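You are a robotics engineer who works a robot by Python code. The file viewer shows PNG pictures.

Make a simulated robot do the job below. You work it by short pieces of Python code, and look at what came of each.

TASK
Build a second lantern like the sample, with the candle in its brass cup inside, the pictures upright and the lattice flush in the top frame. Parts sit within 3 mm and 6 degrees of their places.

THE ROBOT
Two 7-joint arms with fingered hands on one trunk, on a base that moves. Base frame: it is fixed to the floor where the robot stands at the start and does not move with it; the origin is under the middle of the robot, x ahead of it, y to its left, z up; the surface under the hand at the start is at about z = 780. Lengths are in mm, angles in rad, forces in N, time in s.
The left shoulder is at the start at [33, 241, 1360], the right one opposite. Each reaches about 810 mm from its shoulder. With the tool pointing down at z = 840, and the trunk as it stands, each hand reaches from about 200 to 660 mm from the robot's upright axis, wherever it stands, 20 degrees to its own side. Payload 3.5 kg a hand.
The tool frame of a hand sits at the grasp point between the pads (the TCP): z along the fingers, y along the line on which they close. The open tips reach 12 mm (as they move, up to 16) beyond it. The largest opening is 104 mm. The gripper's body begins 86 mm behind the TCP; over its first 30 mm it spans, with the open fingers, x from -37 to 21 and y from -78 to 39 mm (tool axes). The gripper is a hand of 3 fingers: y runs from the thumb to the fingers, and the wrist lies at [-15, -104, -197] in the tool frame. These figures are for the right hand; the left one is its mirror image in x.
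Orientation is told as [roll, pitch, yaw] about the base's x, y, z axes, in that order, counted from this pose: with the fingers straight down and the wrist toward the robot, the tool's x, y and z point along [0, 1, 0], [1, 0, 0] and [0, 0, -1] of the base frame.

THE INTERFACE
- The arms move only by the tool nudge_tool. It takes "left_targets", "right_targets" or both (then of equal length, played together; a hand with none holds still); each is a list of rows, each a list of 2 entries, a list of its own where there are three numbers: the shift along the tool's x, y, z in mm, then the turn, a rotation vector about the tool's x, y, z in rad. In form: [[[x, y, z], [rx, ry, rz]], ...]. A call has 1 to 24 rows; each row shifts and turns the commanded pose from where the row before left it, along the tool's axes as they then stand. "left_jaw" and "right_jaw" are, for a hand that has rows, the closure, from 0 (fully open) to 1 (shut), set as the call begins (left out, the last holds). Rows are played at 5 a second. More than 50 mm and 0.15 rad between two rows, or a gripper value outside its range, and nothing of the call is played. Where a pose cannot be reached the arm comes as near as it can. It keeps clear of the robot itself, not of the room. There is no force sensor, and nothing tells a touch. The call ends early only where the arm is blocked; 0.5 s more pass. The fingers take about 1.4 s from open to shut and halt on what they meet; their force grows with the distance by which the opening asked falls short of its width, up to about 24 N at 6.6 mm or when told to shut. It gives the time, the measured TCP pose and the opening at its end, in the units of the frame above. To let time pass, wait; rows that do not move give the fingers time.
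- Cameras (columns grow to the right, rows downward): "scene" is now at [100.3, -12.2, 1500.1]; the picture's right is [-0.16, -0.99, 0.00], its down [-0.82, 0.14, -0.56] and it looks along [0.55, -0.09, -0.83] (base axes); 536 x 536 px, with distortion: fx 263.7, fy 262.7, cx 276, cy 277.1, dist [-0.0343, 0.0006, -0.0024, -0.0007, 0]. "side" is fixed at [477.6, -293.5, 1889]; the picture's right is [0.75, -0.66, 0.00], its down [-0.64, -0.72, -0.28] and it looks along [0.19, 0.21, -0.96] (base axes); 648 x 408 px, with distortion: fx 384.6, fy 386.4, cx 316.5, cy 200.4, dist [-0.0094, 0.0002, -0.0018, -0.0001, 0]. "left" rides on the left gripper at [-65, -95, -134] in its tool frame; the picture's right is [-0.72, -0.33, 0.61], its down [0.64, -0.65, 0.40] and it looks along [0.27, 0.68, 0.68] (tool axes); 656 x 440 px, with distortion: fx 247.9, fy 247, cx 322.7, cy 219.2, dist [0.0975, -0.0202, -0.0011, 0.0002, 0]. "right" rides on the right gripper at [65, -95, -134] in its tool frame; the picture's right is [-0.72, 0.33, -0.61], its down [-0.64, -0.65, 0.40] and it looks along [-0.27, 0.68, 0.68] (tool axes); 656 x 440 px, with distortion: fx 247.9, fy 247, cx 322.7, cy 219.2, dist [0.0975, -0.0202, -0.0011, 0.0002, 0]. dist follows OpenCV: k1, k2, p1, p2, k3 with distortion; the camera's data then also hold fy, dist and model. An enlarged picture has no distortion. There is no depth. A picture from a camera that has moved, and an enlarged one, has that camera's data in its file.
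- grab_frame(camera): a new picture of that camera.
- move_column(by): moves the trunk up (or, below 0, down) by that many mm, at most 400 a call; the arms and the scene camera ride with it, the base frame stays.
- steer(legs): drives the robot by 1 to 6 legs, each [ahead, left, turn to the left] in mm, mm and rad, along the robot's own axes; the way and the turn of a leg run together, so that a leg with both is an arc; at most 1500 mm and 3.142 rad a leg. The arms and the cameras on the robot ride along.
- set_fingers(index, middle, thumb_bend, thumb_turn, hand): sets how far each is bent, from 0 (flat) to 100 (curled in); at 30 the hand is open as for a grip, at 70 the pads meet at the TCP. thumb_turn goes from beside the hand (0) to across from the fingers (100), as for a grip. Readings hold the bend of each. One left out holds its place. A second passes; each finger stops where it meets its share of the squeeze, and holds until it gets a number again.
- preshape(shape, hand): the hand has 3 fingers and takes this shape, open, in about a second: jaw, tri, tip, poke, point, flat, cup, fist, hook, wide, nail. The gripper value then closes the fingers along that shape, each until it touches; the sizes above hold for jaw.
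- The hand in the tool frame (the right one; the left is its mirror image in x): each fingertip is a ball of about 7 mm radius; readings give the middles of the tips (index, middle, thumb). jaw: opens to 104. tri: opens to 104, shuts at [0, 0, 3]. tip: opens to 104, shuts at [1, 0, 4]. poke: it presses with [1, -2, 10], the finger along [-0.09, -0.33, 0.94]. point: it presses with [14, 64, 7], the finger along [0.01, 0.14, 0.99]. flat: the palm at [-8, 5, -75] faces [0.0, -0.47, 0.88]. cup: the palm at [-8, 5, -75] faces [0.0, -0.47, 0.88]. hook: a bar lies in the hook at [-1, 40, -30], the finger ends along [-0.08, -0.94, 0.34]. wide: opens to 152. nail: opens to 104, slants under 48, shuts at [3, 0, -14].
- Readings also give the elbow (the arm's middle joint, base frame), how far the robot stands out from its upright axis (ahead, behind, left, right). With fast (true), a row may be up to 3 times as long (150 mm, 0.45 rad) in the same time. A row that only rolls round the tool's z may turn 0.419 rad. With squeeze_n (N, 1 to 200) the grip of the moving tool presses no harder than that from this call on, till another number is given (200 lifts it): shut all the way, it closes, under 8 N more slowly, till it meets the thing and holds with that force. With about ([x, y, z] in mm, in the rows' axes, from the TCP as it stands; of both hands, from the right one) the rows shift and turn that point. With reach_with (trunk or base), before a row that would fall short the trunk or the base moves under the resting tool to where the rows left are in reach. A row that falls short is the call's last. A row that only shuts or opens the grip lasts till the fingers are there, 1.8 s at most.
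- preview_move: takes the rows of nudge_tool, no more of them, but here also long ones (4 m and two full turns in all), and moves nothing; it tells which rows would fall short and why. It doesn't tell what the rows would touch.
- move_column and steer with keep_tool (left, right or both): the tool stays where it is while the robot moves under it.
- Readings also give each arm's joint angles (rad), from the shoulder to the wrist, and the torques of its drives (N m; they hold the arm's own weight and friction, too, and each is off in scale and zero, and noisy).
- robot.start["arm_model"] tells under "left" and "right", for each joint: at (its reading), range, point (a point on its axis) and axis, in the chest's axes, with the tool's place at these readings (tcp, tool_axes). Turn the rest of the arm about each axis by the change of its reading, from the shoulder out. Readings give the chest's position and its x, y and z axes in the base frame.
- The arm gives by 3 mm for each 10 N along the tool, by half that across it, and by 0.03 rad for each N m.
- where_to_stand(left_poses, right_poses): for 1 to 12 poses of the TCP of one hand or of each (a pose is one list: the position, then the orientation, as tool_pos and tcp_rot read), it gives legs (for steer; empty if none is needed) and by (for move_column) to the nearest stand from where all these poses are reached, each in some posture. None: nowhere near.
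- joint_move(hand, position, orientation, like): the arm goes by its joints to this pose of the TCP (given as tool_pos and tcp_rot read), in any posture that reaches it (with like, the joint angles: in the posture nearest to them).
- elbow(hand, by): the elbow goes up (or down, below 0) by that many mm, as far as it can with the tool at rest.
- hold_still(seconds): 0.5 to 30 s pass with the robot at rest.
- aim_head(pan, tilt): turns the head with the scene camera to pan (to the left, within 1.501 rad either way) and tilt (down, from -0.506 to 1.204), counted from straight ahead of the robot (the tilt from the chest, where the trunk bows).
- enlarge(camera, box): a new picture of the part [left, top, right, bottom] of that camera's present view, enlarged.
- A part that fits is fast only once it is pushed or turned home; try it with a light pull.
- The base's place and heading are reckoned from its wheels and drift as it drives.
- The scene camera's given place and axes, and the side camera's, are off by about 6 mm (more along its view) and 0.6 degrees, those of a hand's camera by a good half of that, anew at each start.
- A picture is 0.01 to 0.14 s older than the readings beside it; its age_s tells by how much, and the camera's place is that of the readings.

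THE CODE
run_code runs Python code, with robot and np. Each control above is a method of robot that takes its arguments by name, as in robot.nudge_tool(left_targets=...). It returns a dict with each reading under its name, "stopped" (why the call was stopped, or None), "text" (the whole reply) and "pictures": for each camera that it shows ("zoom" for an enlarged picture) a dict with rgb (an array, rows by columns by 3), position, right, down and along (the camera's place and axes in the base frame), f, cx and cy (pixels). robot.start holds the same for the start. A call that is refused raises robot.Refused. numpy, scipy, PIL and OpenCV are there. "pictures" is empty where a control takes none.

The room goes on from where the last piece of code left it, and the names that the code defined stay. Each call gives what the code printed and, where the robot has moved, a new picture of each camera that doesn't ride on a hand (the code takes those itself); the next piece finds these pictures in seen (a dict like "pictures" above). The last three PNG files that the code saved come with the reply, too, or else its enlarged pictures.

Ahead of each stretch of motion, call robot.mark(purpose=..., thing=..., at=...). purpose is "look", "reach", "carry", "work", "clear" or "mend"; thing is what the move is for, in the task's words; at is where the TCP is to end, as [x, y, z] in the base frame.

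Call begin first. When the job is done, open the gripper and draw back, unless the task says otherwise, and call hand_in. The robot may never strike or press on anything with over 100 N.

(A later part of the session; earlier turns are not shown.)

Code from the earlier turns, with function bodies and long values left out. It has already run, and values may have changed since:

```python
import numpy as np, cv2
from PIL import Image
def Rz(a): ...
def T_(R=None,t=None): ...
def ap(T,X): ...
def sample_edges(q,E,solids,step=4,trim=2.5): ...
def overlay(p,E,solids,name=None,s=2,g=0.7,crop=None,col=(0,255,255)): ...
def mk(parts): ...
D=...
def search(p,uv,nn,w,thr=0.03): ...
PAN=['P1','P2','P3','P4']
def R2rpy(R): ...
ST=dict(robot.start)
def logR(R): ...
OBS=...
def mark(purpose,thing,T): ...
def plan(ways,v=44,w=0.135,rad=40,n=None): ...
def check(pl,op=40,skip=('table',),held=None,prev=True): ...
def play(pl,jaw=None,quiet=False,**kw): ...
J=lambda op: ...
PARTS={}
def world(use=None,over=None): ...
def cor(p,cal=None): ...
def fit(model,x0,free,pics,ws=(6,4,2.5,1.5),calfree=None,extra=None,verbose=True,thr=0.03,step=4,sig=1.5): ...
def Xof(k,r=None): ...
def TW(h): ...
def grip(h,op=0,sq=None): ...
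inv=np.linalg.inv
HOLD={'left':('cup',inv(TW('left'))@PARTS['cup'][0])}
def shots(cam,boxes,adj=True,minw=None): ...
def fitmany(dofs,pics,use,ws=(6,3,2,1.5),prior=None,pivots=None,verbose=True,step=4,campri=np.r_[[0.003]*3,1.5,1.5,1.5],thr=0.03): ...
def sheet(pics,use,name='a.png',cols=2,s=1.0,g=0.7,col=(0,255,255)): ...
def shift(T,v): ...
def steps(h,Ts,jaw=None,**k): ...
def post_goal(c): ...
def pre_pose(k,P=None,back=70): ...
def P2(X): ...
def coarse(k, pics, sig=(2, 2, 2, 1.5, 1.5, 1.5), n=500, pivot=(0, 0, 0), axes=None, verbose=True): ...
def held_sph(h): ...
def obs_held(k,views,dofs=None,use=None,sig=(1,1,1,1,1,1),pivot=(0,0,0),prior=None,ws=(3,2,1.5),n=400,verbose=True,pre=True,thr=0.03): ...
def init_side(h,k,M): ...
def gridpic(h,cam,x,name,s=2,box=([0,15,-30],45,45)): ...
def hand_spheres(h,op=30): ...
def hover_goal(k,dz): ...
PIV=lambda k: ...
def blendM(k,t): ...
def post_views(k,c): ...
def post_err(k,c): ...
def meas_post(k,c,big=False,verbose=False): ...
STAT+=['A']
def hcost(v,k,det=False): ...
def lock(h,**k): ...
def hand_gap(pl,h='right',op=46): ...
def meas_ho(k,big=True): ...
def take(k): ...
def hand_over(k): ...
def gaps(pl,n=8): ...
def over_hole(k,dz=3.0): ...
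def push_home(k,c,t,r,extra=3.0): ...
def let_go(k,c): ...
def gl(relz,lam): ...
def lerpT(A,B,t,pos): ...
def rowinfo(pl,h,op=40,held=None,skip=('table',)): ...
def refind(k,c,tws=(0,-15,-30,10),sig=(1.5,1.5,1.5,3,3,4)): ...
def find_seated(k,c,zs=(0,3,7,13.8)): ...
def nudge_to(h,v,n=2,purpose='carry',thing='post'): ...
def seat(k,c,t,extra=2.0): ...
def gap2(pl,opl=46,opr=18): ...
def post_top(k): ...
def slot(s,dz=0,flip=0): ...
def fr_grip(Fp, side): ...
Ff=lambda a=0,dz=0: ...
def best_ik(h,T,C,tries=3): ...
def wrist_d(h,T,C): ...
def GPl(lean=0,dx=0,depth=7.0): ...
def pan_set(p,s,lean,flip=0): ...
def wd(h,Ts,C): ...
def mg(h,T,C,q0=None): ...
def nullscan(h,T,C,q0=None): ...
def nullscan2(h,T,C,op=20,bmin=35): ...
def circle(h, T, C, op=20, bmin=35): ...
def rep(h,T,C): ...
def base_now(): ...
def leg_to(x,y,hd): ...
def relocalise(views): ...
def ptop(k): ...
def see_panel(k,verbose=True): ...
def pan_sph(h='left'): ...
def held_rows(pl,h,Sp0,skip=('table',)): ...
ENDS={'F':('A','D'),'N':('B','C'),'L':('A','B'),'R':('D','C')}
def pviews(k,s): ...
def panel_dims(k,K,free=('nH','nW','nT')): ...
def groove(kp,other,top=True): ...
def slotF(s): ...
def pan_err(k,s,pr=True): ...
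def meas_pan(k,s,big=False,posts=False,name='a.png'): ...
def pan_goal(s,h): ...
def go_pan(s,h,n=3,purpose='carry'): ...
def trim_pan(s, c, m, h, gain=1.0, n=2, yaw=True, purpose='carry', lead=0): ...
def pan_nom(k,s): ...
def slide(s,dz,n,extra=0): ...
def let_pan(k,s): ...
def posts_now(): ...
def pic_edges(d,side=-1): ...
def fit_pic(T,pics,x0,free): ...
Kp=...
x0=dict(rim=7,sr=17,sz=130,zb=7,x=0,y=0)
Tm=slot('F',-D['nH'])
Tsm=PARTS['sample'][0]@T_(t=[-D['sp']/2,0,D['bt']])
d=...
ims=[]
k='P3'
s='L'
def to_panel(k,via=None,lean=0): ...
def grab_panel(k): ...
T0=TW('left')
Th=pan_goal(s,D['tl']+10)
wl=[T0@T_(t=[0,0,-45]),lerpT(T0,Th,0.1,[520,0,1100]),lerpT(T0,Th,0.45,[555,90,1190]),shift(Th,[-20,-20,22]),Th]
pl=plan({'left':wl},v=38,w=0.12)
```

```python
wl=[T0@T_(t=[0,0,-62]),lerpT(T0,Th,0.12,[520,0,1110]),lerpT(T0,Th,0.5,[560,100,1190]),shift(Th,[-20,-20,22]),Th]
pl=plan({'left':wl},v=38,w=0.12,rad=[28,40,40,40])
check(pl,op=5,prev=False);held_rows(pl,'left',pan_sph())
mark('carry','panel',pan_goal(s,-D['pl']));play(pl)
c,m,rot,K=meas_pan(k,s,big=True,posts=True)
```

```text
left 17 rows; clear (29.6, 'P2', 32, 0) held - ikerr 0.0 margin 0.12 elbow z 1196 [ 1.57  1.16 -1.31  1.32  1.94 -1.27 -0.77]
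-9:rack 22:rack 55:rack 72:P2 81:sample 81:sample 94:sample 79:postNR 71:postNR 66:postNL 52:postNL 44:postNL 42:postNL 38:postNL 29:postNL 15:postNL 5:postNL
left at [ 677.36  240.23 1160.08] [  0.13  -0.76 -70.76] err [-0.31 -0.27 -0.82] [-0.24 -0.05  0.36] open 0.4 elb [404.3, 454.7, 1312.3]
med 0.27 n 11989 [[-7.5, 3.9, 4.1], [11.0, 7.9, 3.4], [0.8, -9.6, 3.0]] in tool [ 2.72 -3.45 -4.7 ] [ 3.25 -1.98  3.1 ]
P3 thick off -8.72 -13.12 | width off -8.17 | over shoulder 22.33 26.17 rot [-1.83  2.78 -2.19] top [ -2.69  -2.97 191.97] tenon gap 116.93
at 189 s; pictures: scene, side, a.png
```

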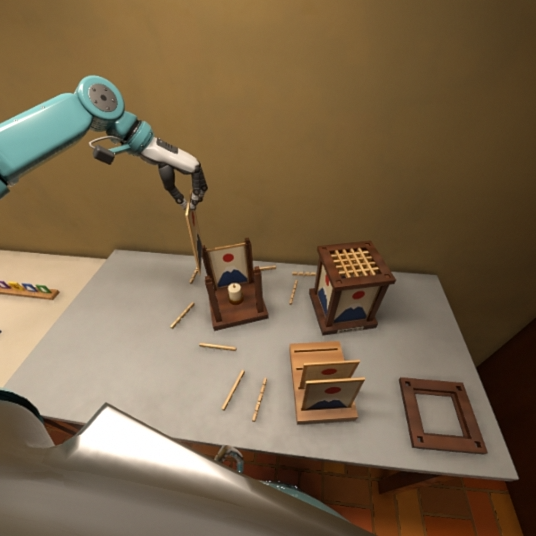

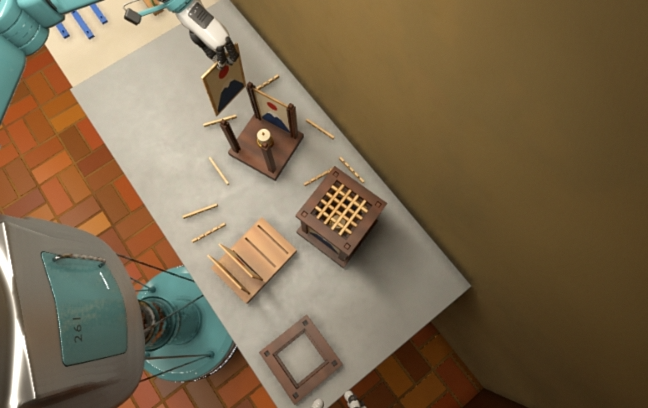

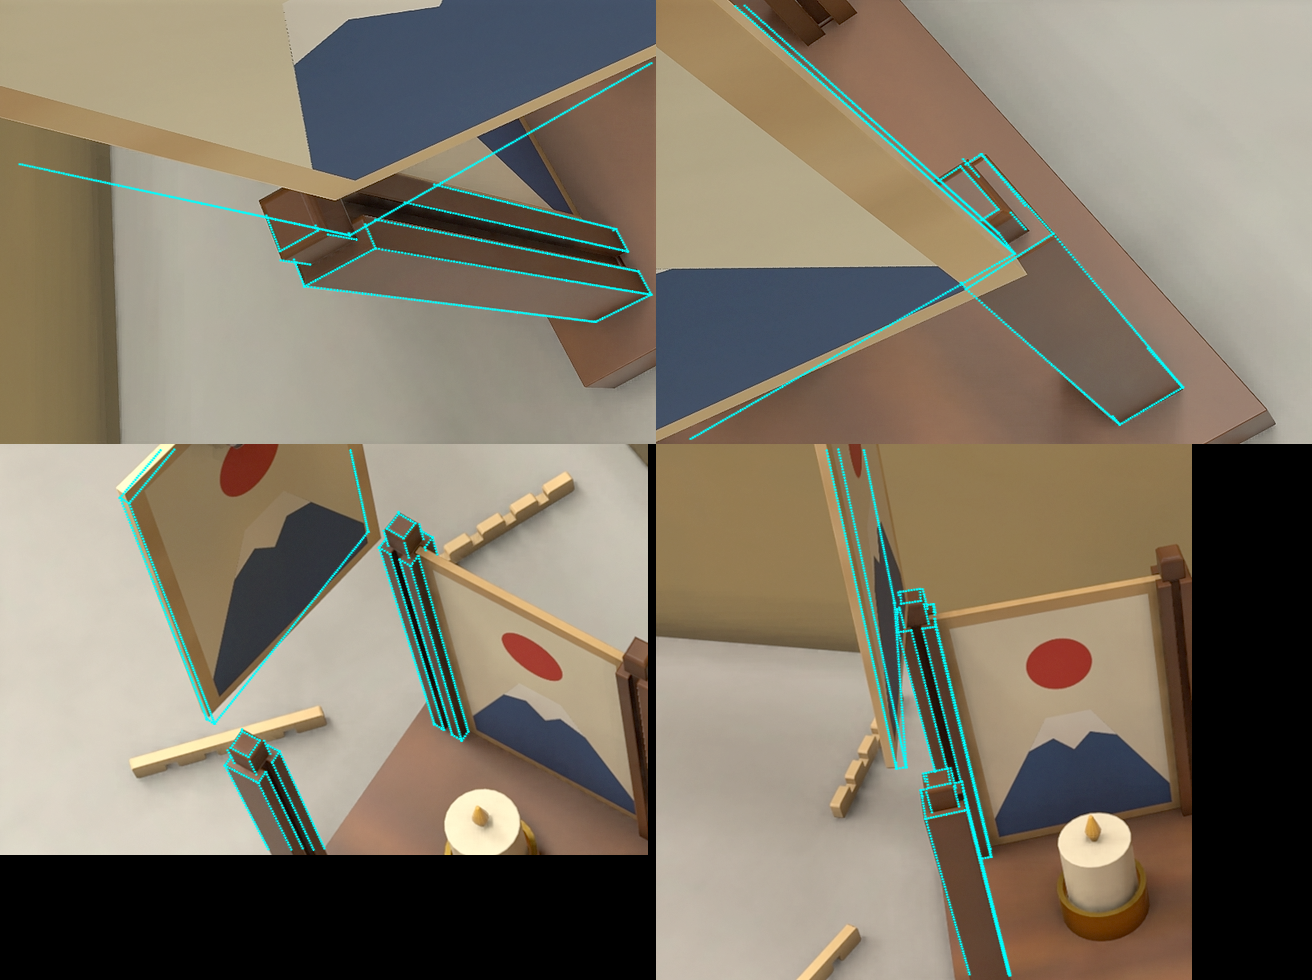

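```python
def refit_pan(k,s,Kk,yaws=(0,-8,-14,8)):
    a,b=ENDS[s];use=[u for u in STAT+['base'] if u!=k];best=None;T=TW('left')
    for y in yaws:
        PARTS[k][0]=T@inv(GPl(0,depth=8))@T_(Rz(np.radians(y)))
        coarse(k,Kk,sig=(1.5,1.5,1,2,1.5,3),pivot=(0,0,-8),n=900,verbose=False)
        fitmany({k:'xyzabc'},Kk,use,ws=(5,3,1.5),prior={k:2},pivots={k:(0,0,-8)},verbose=False)
        E,So=world([k]);good=0
        for p in Kk:
            idx,ts,uv,nn=sample_edges(cor(p),E,So,4)
            if len(idx): d,ok=search(p,uv,nn,1.5,0.03);good+=(ok&(np.abs(d)<0.7)).sum()
        print(y,good,end='; ')
        if best is None or good>best[0]: best=(good,PARTS[k][0].copy())
    PARTS[k][0]=best[1];pv={x:(0,0,85 if x=='D' else -85) for x in (a,b)};pv[k]=(0,0,-8)
    fitmany({k:'xyzabc',a:'ab',b:'ab'},Kk,use,ws=(4,2.5,1.5),prior={k:2,a:1,b:1},pivots=pv,verbose=False)
    print('med %.2f n %d'%(fit.med,fit.n),ST['left_fingertips'],'in tool',HOLD['left'][1][:3,3],np.degrees(logR(HOLD['left'][1][:3,:3]@GPl(0)[:3,:3])))
    l_=[p for p in Kk if p['cam']=='left'];s_=[p for p in Kk if p['cam']=='side'];c_=[p for p in Kk if p['cam']=='scene']
    sheet([l_[0],l_[1],s_[min(1,len(s_)-1)],c_[0]],[k,a,b]);return pan_err(k,s)
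c,m,rot=refit_pan(k,s,K)
```

```text
0 1101; -8 2214; -14 2397; 8 412; med 0.25 n 13239 [[-7.5, 3.9, 4.1], [11.0, 7.9, 3.4], [0.8, -9.6, 3.0]] in tool [ 4.25 -0.5  -3.81] [ 3.55 -2.48  8.29]
P3 thick off -2.08 -16.71 | width off -7.54 | over shoulder 20.76 26.08 rot [-2.43  2.84 -7.24] top [ -0.66  -0.96 191.07] tenon gap 116.94
at 189 s; pictures: a.png
```

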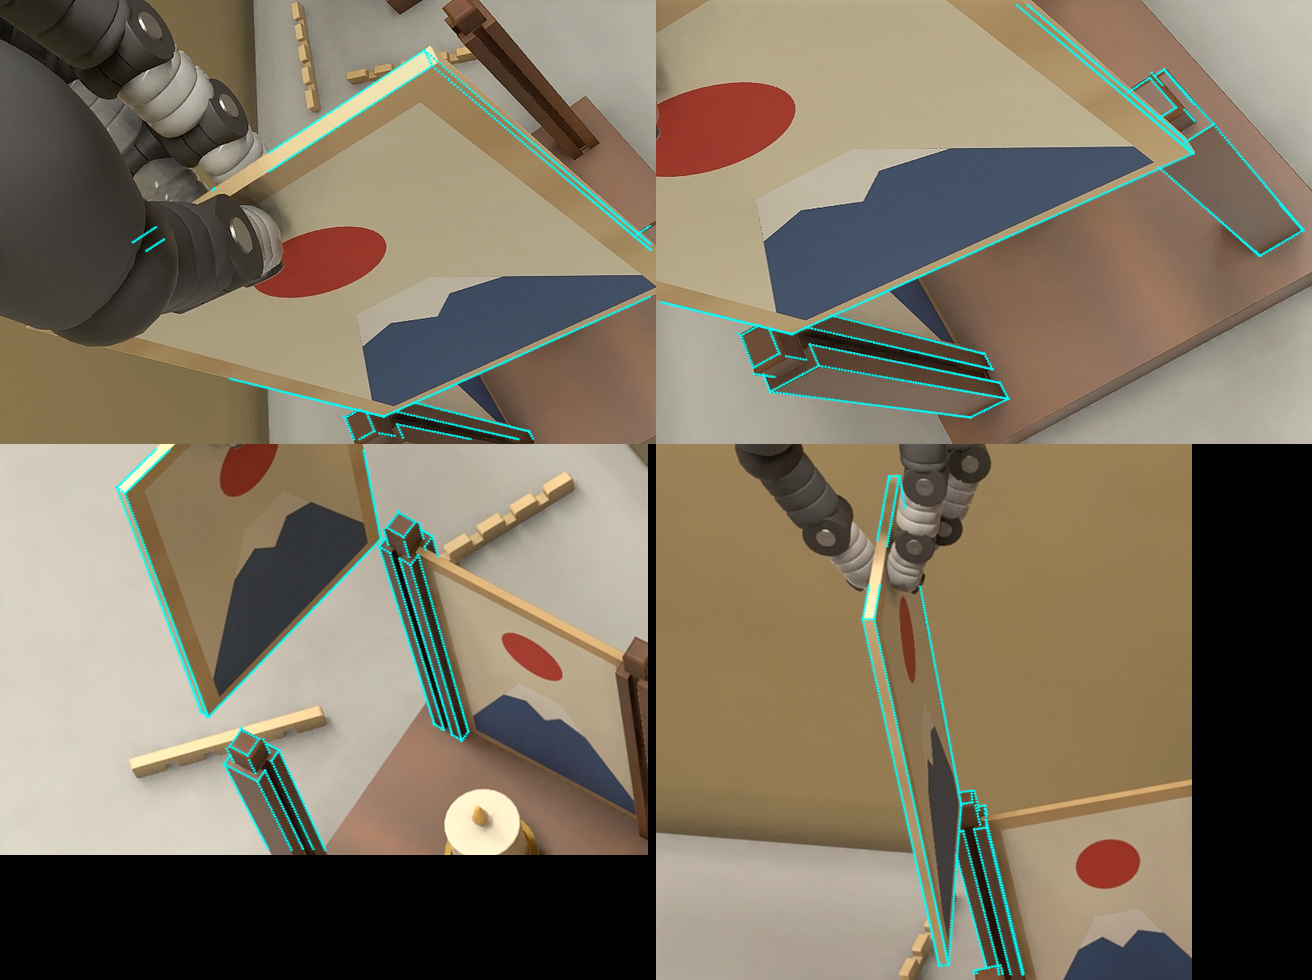

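```python
go_pan(s,D['tl']+4,n=4)
c,m,rot,K=meas_pan(k,s,big=True,posts=True)
```

```text
left at [ 677.35  239.03 1152.98] [  1.96  -3.57 -63.94] err [ 0.96 -2.46 -2.84] [ 0.01  0.29 -0.32] open 0.1 elb [382.2, 471.3, 1306.7]
med 0.24 n 14240 [[-7.5, 3.9, 4.1], [11.0, 7.9, 3.4], [0.0, -9.7, 2.9]] in tool [ 2.47 -1.59 -4.78] [ 2.51 -2.72  7.51]
P3 thick off 2.09 2.52 | width off -3.51 | over shoulder 17.40 18.19 rot [-0.39 -0.81  0.21] top [ -0.07  -2.39 185.77] tenon gap 116.78
at 190 s; pictures: scene, side, a.png
```

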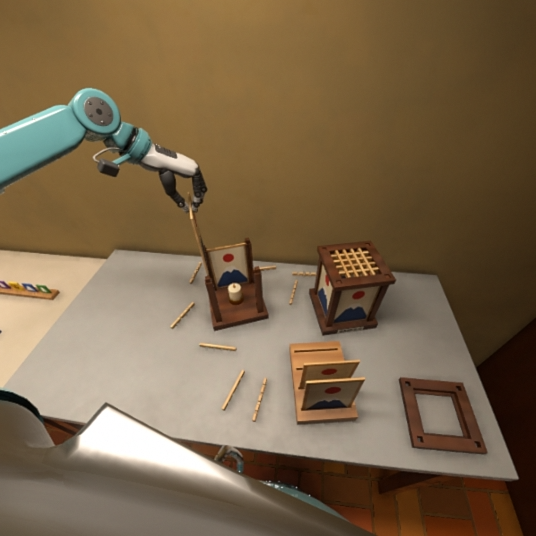

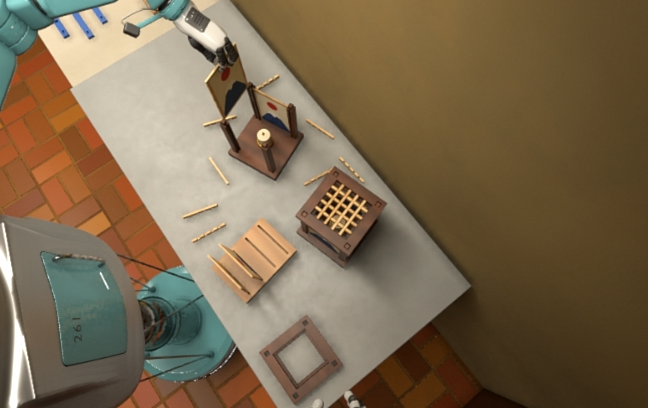

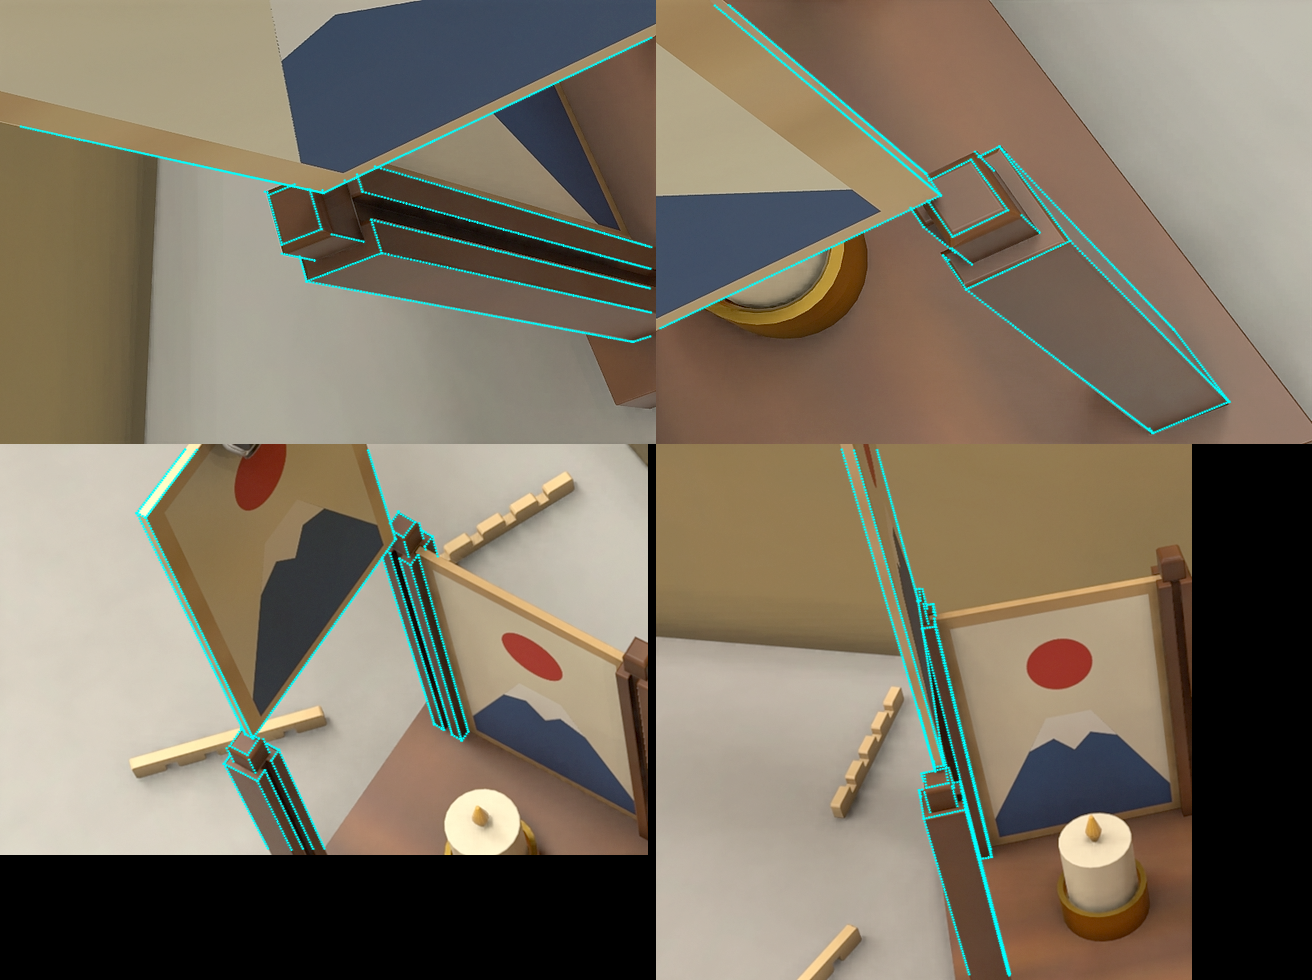

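```python
trim_pan(s,c,m,D['tl']+1.0,n=3)
c,m,rot,K=meas_pan(k,s,posts=True)
```

```text
left at [ 678.37  242.82 1150.68] [  2.07  -3.69 -63.94] err [-0.45 -1.18 -1.29] [-0.23 -0.13  0.51] open 0.1 elb [386.7, 472.8, 1305.8]
med 0.24 n 14287 [[-7.5, 3.9, 4.1], [11.0, 7.9, 3.4], [0.0, -9.7, 2.9]] in tool [ 2.47 -1.58 -4.73] [ 2.57 -2.7   7.49]
P3 thick off -0.56 0.47 | width off -0.19 | over shoulder 13.95 14.89 rot [-0.46 -0.96  0.51] top [ -2.87   1.14 182.39] tenon gap 116.64
at 191 s; pictures: scene, side, a.png
```

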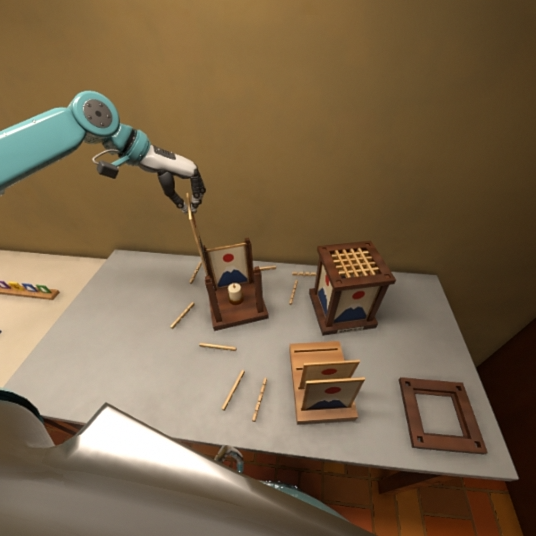

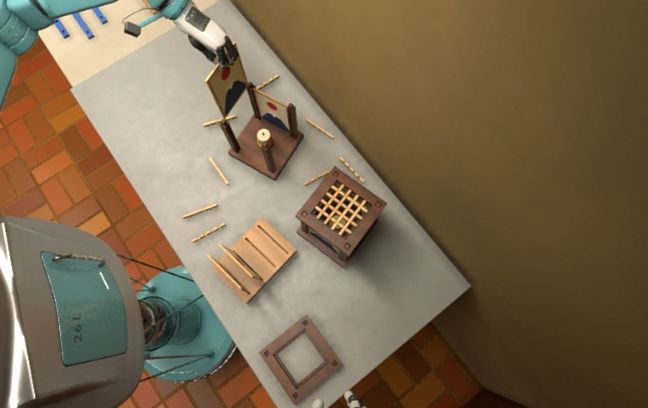

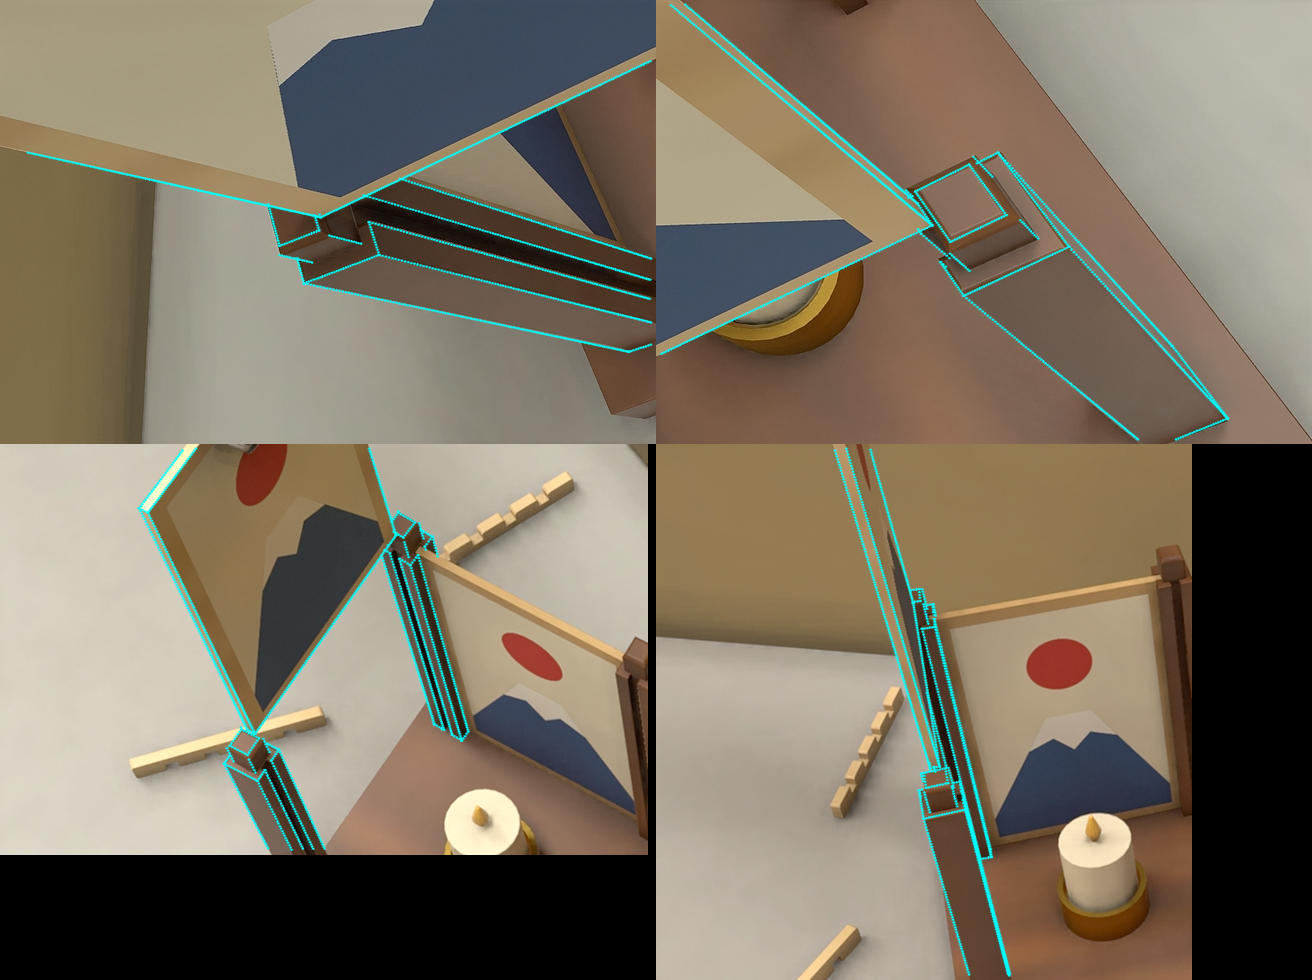

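```python
trim_pan(s,c,m,2.5,n=3,purpose='work')
c,m,rot,K=meas_pan(k,s,posts=True)
```

```text
left at [ 678.57  242.62 1138.68] [  2.42  -3.97 -64.45] err [-0.31 -1.85 -1.08] [-0.11 -0.57  0.07] open 0.1 elb [382.9, 477.4, 1302.4]
med 0.26 n 14519 [[-7.5, 3.9, 4.1], [11.2, 7.3, 3.4], [-1.0, -10.5, 3.4]] in tool [ 2.08 -2.08 -4.9 ] [ 1.53 -2.79  4.95]
P3 thick off 0.55 5.86 | width off -0.04 | over shoulder 2.50 2.86 rot [-0.13 -2.17  2.6 ] top [ -3.16   0.2  170.56] tenon gap 118.03
at 192 s; pictures: scene, side, a.png
```

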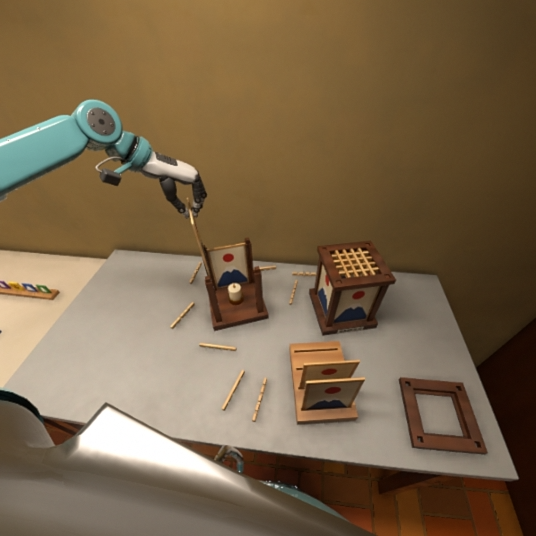

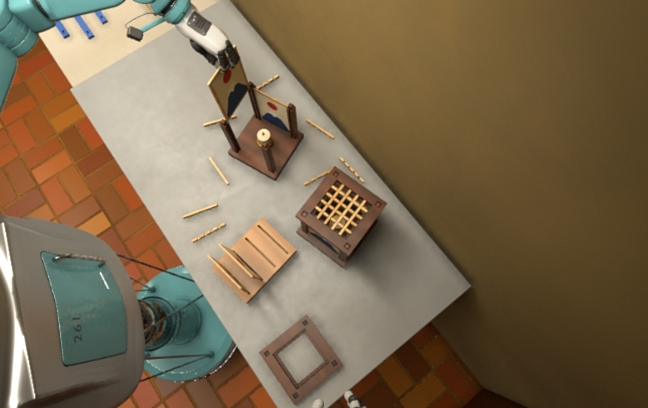

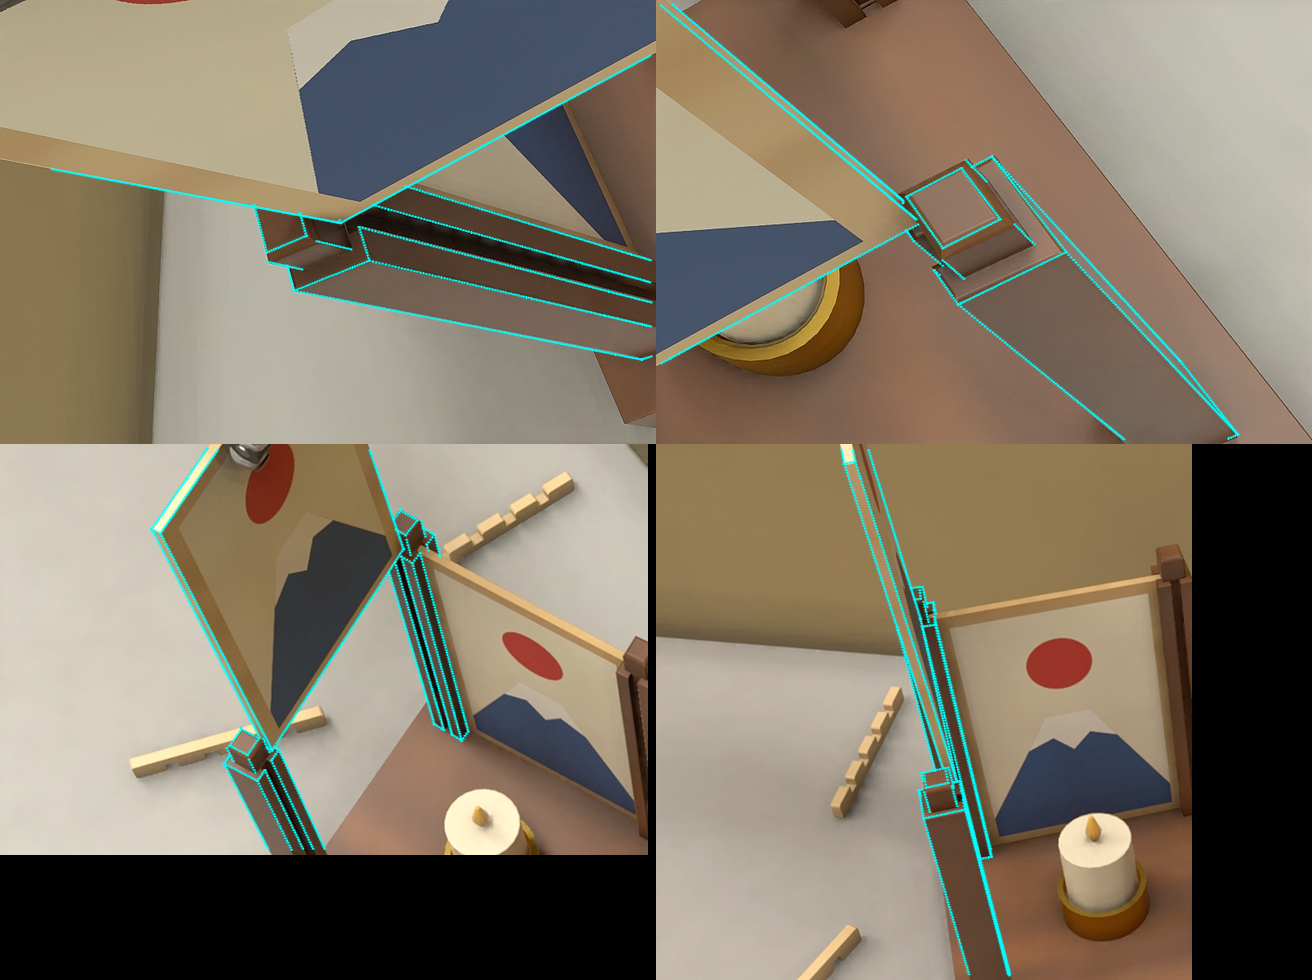

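```python
trim_pan(s,c,m,2.0,n=2,purpose='work')
c,m,rot,K=meas_pan(k,s,posts=True,big=True)
```

```text
left at [ 677.89  245.52 1139.27] [  2.36  -4.09 -67.03] err [-0.15 -1.8   0.21] [-0.27 -0.12  0.1 ] open 0.1 elb [382.2, 473.5, 1302.1]
med 0.26 n 14505 [[-7.5, 3.9, 4.1], [10.8, 5.6, 3.1], [-1.0, -10.5, 3.4]] in tool [ 2.05 -2.12 -4.75] [ 1.05 -2.9   4.47]
P3 thick off 1.37 2.64 | width off -0.21 | over shoulder 2.47 2.96 rot [-0.22 -2.74  0.63] top [ -6.04   0.4  170.52] tenon gap 117.58
at 192 s; pictures: scene, side, a.png
```

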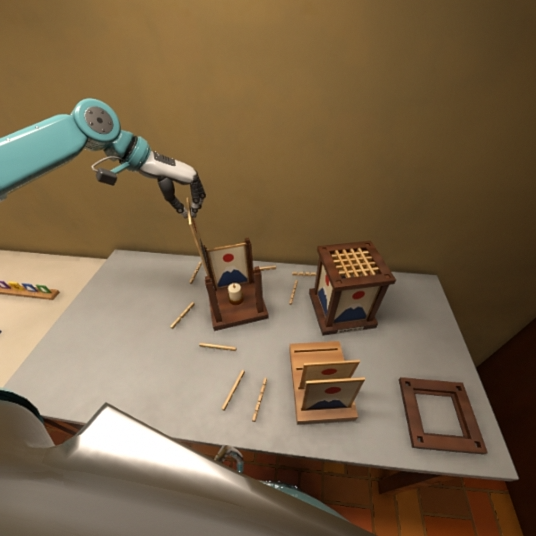

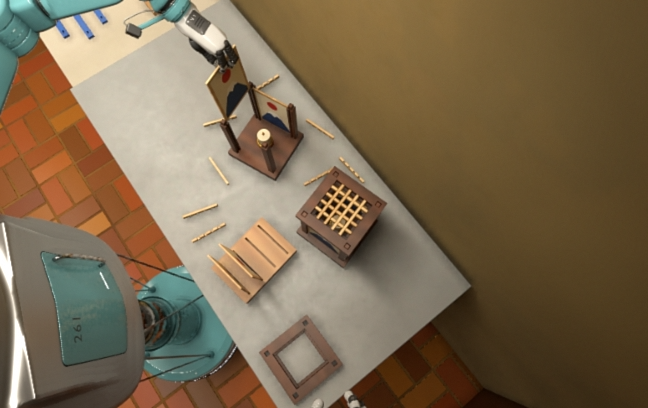

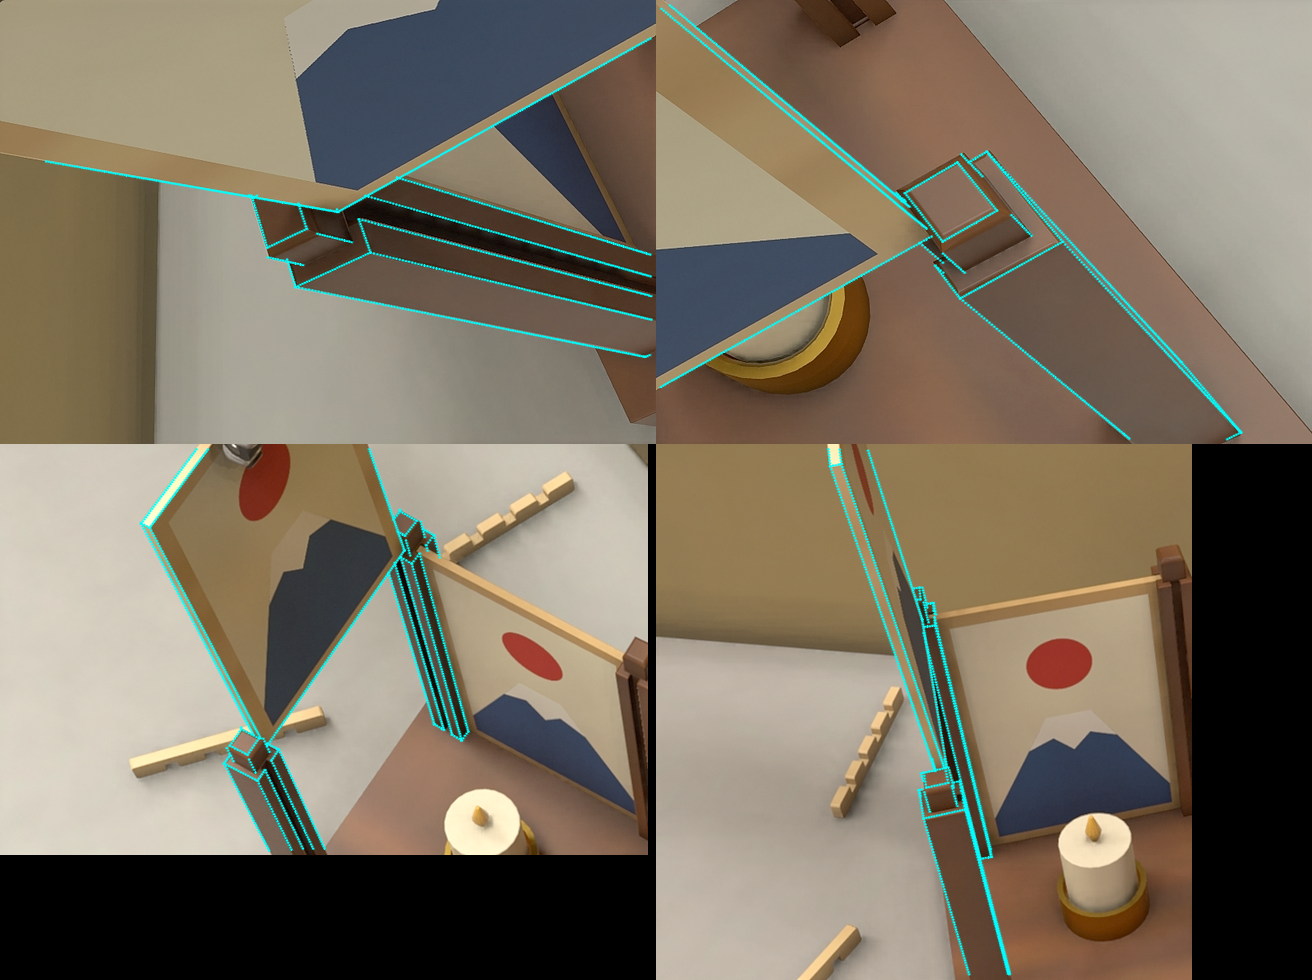

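```python
go_pan(s,2.2,n=3,purpose='work')
c,m,rot,K=meas_pan(k,s,posts=True,big=True)
```

```text
left at [ 679.76  239.11 1138.18] [  2.53  -0.59 -67.72] err [ 0.32 -2.31 -1.23] [ 0.41  0.52 -0.12] open 0.1 elb [394.7, 466.1, 1302.3]
med 0.27 n 14454 [[-7.5, 3.9, 4.1], [10.8, 5.6, 3.1], [-1.0, -10.5, 3.4]] in tool [ 2.01 -2.29 -4.75] [ 0.07 -2.72  4.35]
P3 thick off 1.51 1.25 | width off -0.14 | over shoulder 1.38 1.62 rot [-0.12 -0.53 -0.13] top [ -0.16   0.21 169.49] tenon gap 117.87
at 193 s; pictures: scene, side, a.png
```

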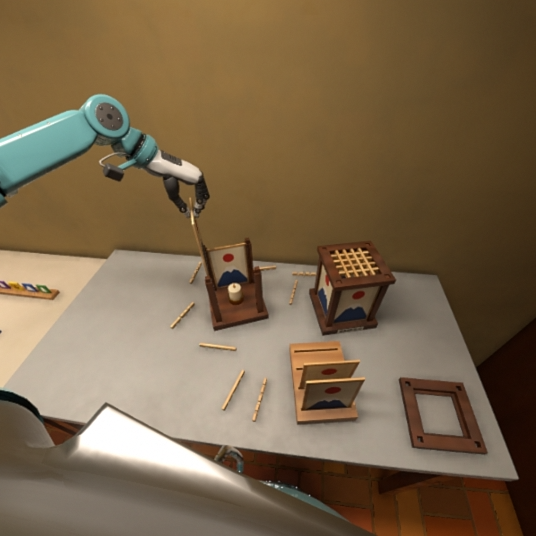

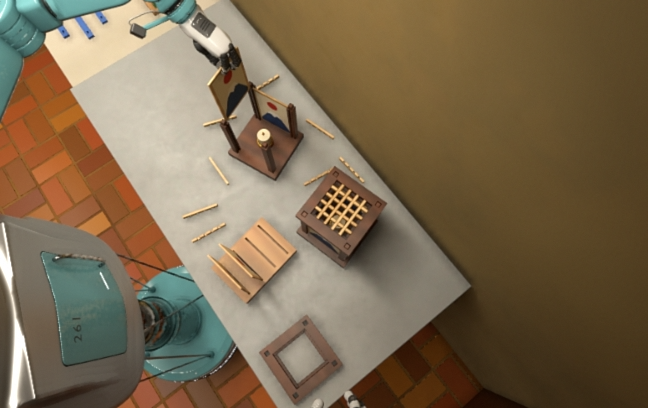

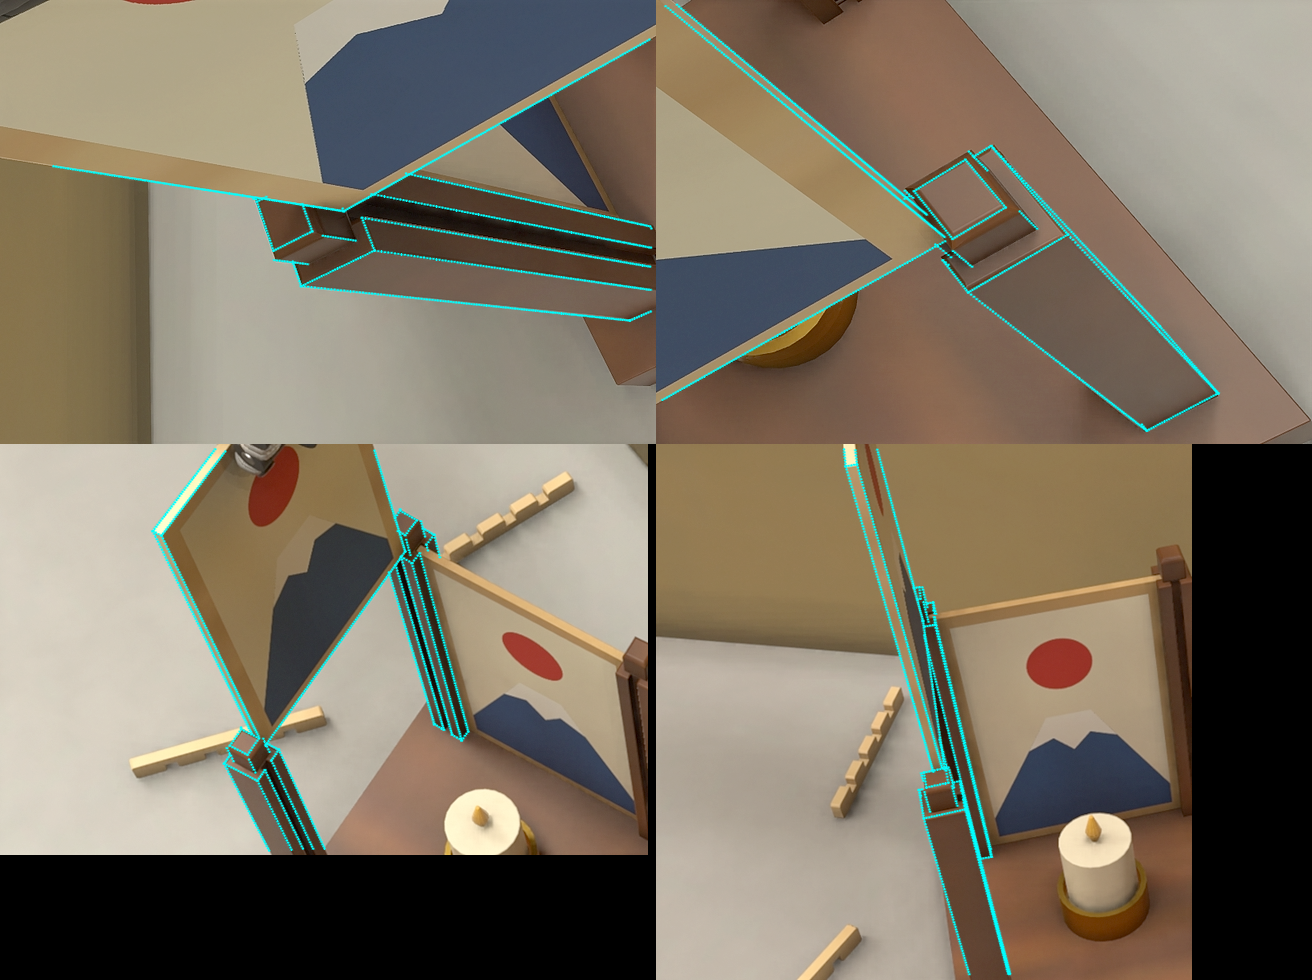

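```python
S=slotF(s);T0=TW('left');vx=S[:3,0]
mark('work','panel',pan_goal(s,-D['pl']))
steps('left',[shift(T0,-1.2*vx+[0,0,0.3]),shift(T0,-1.4*vx+[0,0,-1.2]),shift(T0,-1.4*vx+[0,0,-4.0])])
c,m,rot,K=meas_pan(k,s,posts=True,big=True)
```

```text
left at [ 679.37  240.51 1132.98] [  2.53  -0.59 -67.72] err [ 0.05 -2.43 -1.72] [0.08 0.06 0.07] open 0.2 elb [393.2, 465.7, 1301.5]
med 0.29 n 14242 [[-7.1, 4.5, 3.4], [11.3, 7.3, 3.1], [0.1, -8.7, 3.3]] in tool [ 2.11 -1.48 -4.53] [ 0.57 -2.29  5.37]
P3 thick off -0.15 -0.82 | width off 0.30 | over shoulder -2.41 -2.99 rot [ 0.28  0.02 -0.33] top [ -0.43  -0.53 165.3 ] tenon gap 118.49
at 194 s; pictures: scene, side, a.png
```

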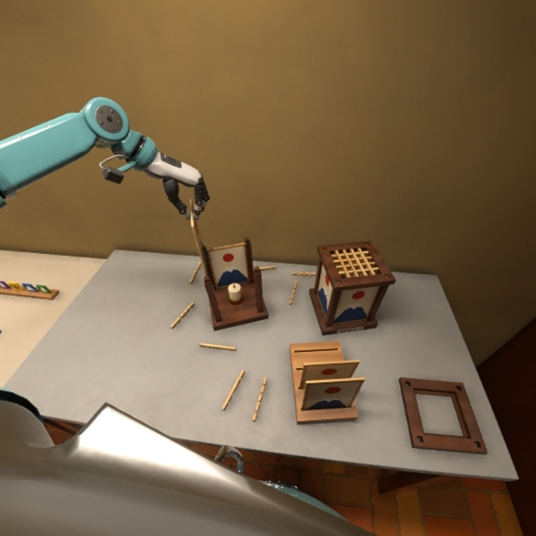

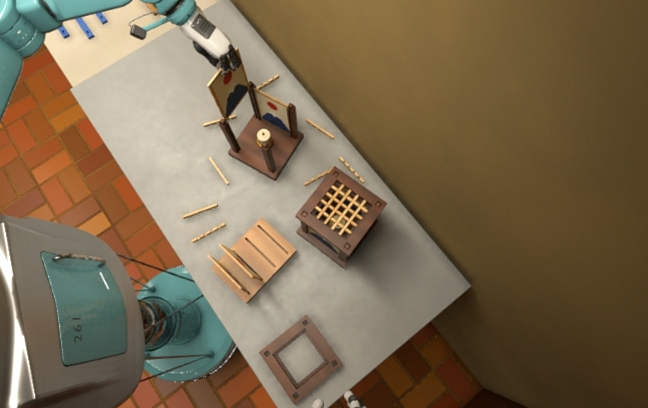

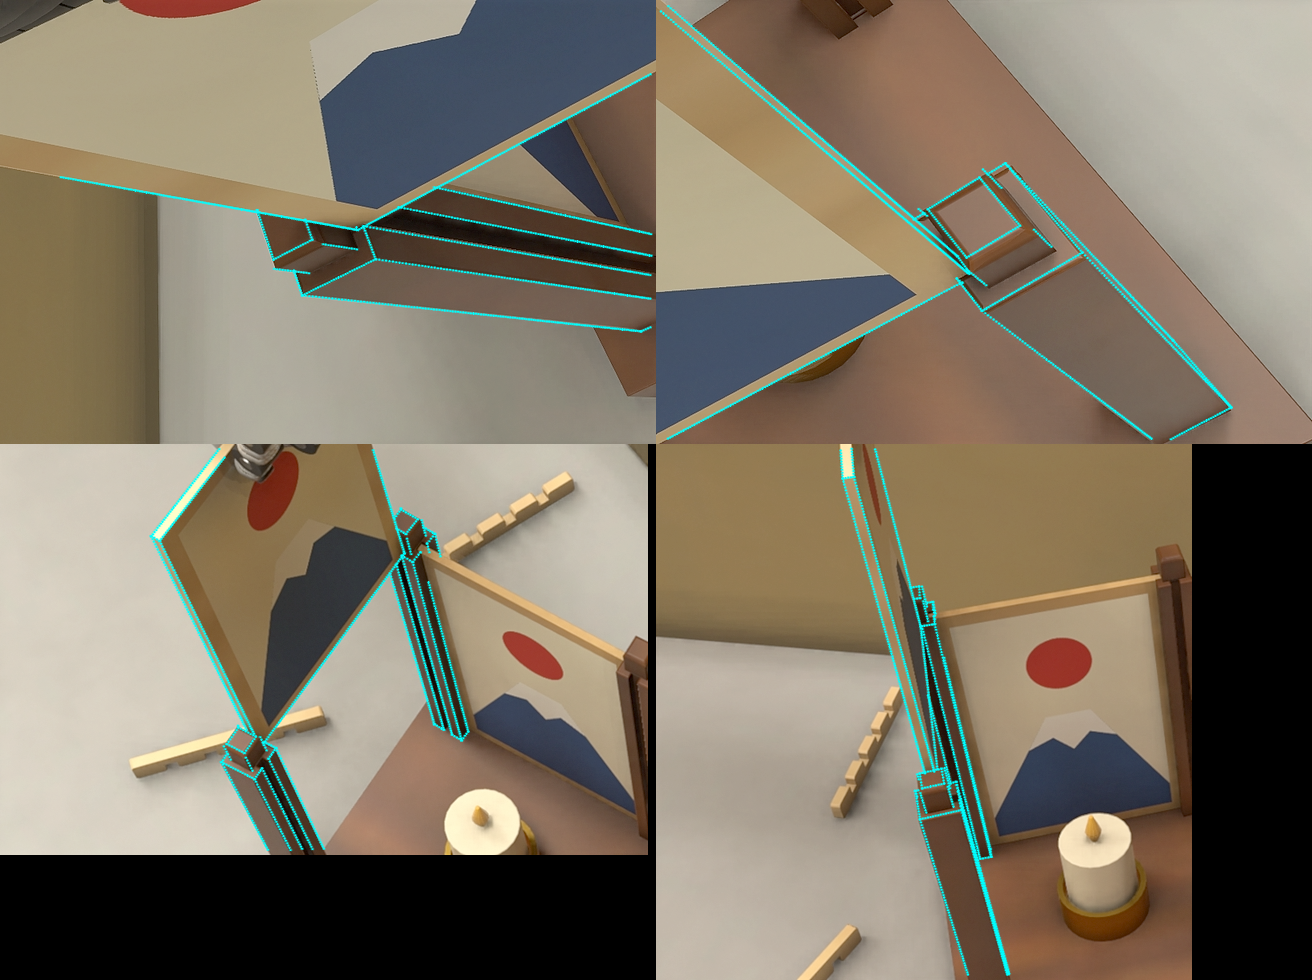

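```python
posts_now()
slide(s,115,4)
c,m,rot,K=meas_pan(k,s,posts=True,big=True);pan_nom(k,s);posts_now()
```

```text
A FL foot [64.48 64.77] top [66.26 64.43]
  D FR foot [ 64.17 -64.39] top [ 64.07 -64.2 ]
  C NR foot [-64.31 -64.  ] top [-64.4  -63.89]
  B NL foot [-64.38  64.02] top [-63.97  66.14]
left at [ 679.48  240.   1081.28] [  2.53  -0.82 -66.86] err [ 0.88 -1.32  0.1 ] [-0.03 -0.31 -0.21] open 0.2 elb [390.9, 467.0, 1285.4]
dtq [-0.1   0.5  -0.14 -0.02  0.   -0.01  0.01]
med 0.27 n 11825 [[-7.1, 4.5, 3.4], [11.3, 7.3, 3.1], [0.1, -8.7, 3.3]] in tool [ 2.06 -1.44 -4.5 ] [ 0.77 -2.02  5.4 ]
P3 thick off -0.09 0.12 | width off 0.65 | over shoulder -55.03 -56.13 rot [0.54 0.28 0.1 ] top [  0.83  -0.93 112.41] tenon gap 118.51
vs nominal: top [  0.15   0.15 115.66] bottom corners [ -0.29  60.3  -51.78] [ -1.02 -56.84 -52.88]
  A FL foot [64.48 64.77] top [66.21 64.25]
  D FR foot [ 64.17 -64.39] top [ 64.07 -64.2 ]
  C NR foot [-64.31 -64.  ] top [-64.4  -63.89]
  B NL foot [-64.38  64.02] top [-64.05  65.32]
at 196 s; pictures: scene, side, a.png
```

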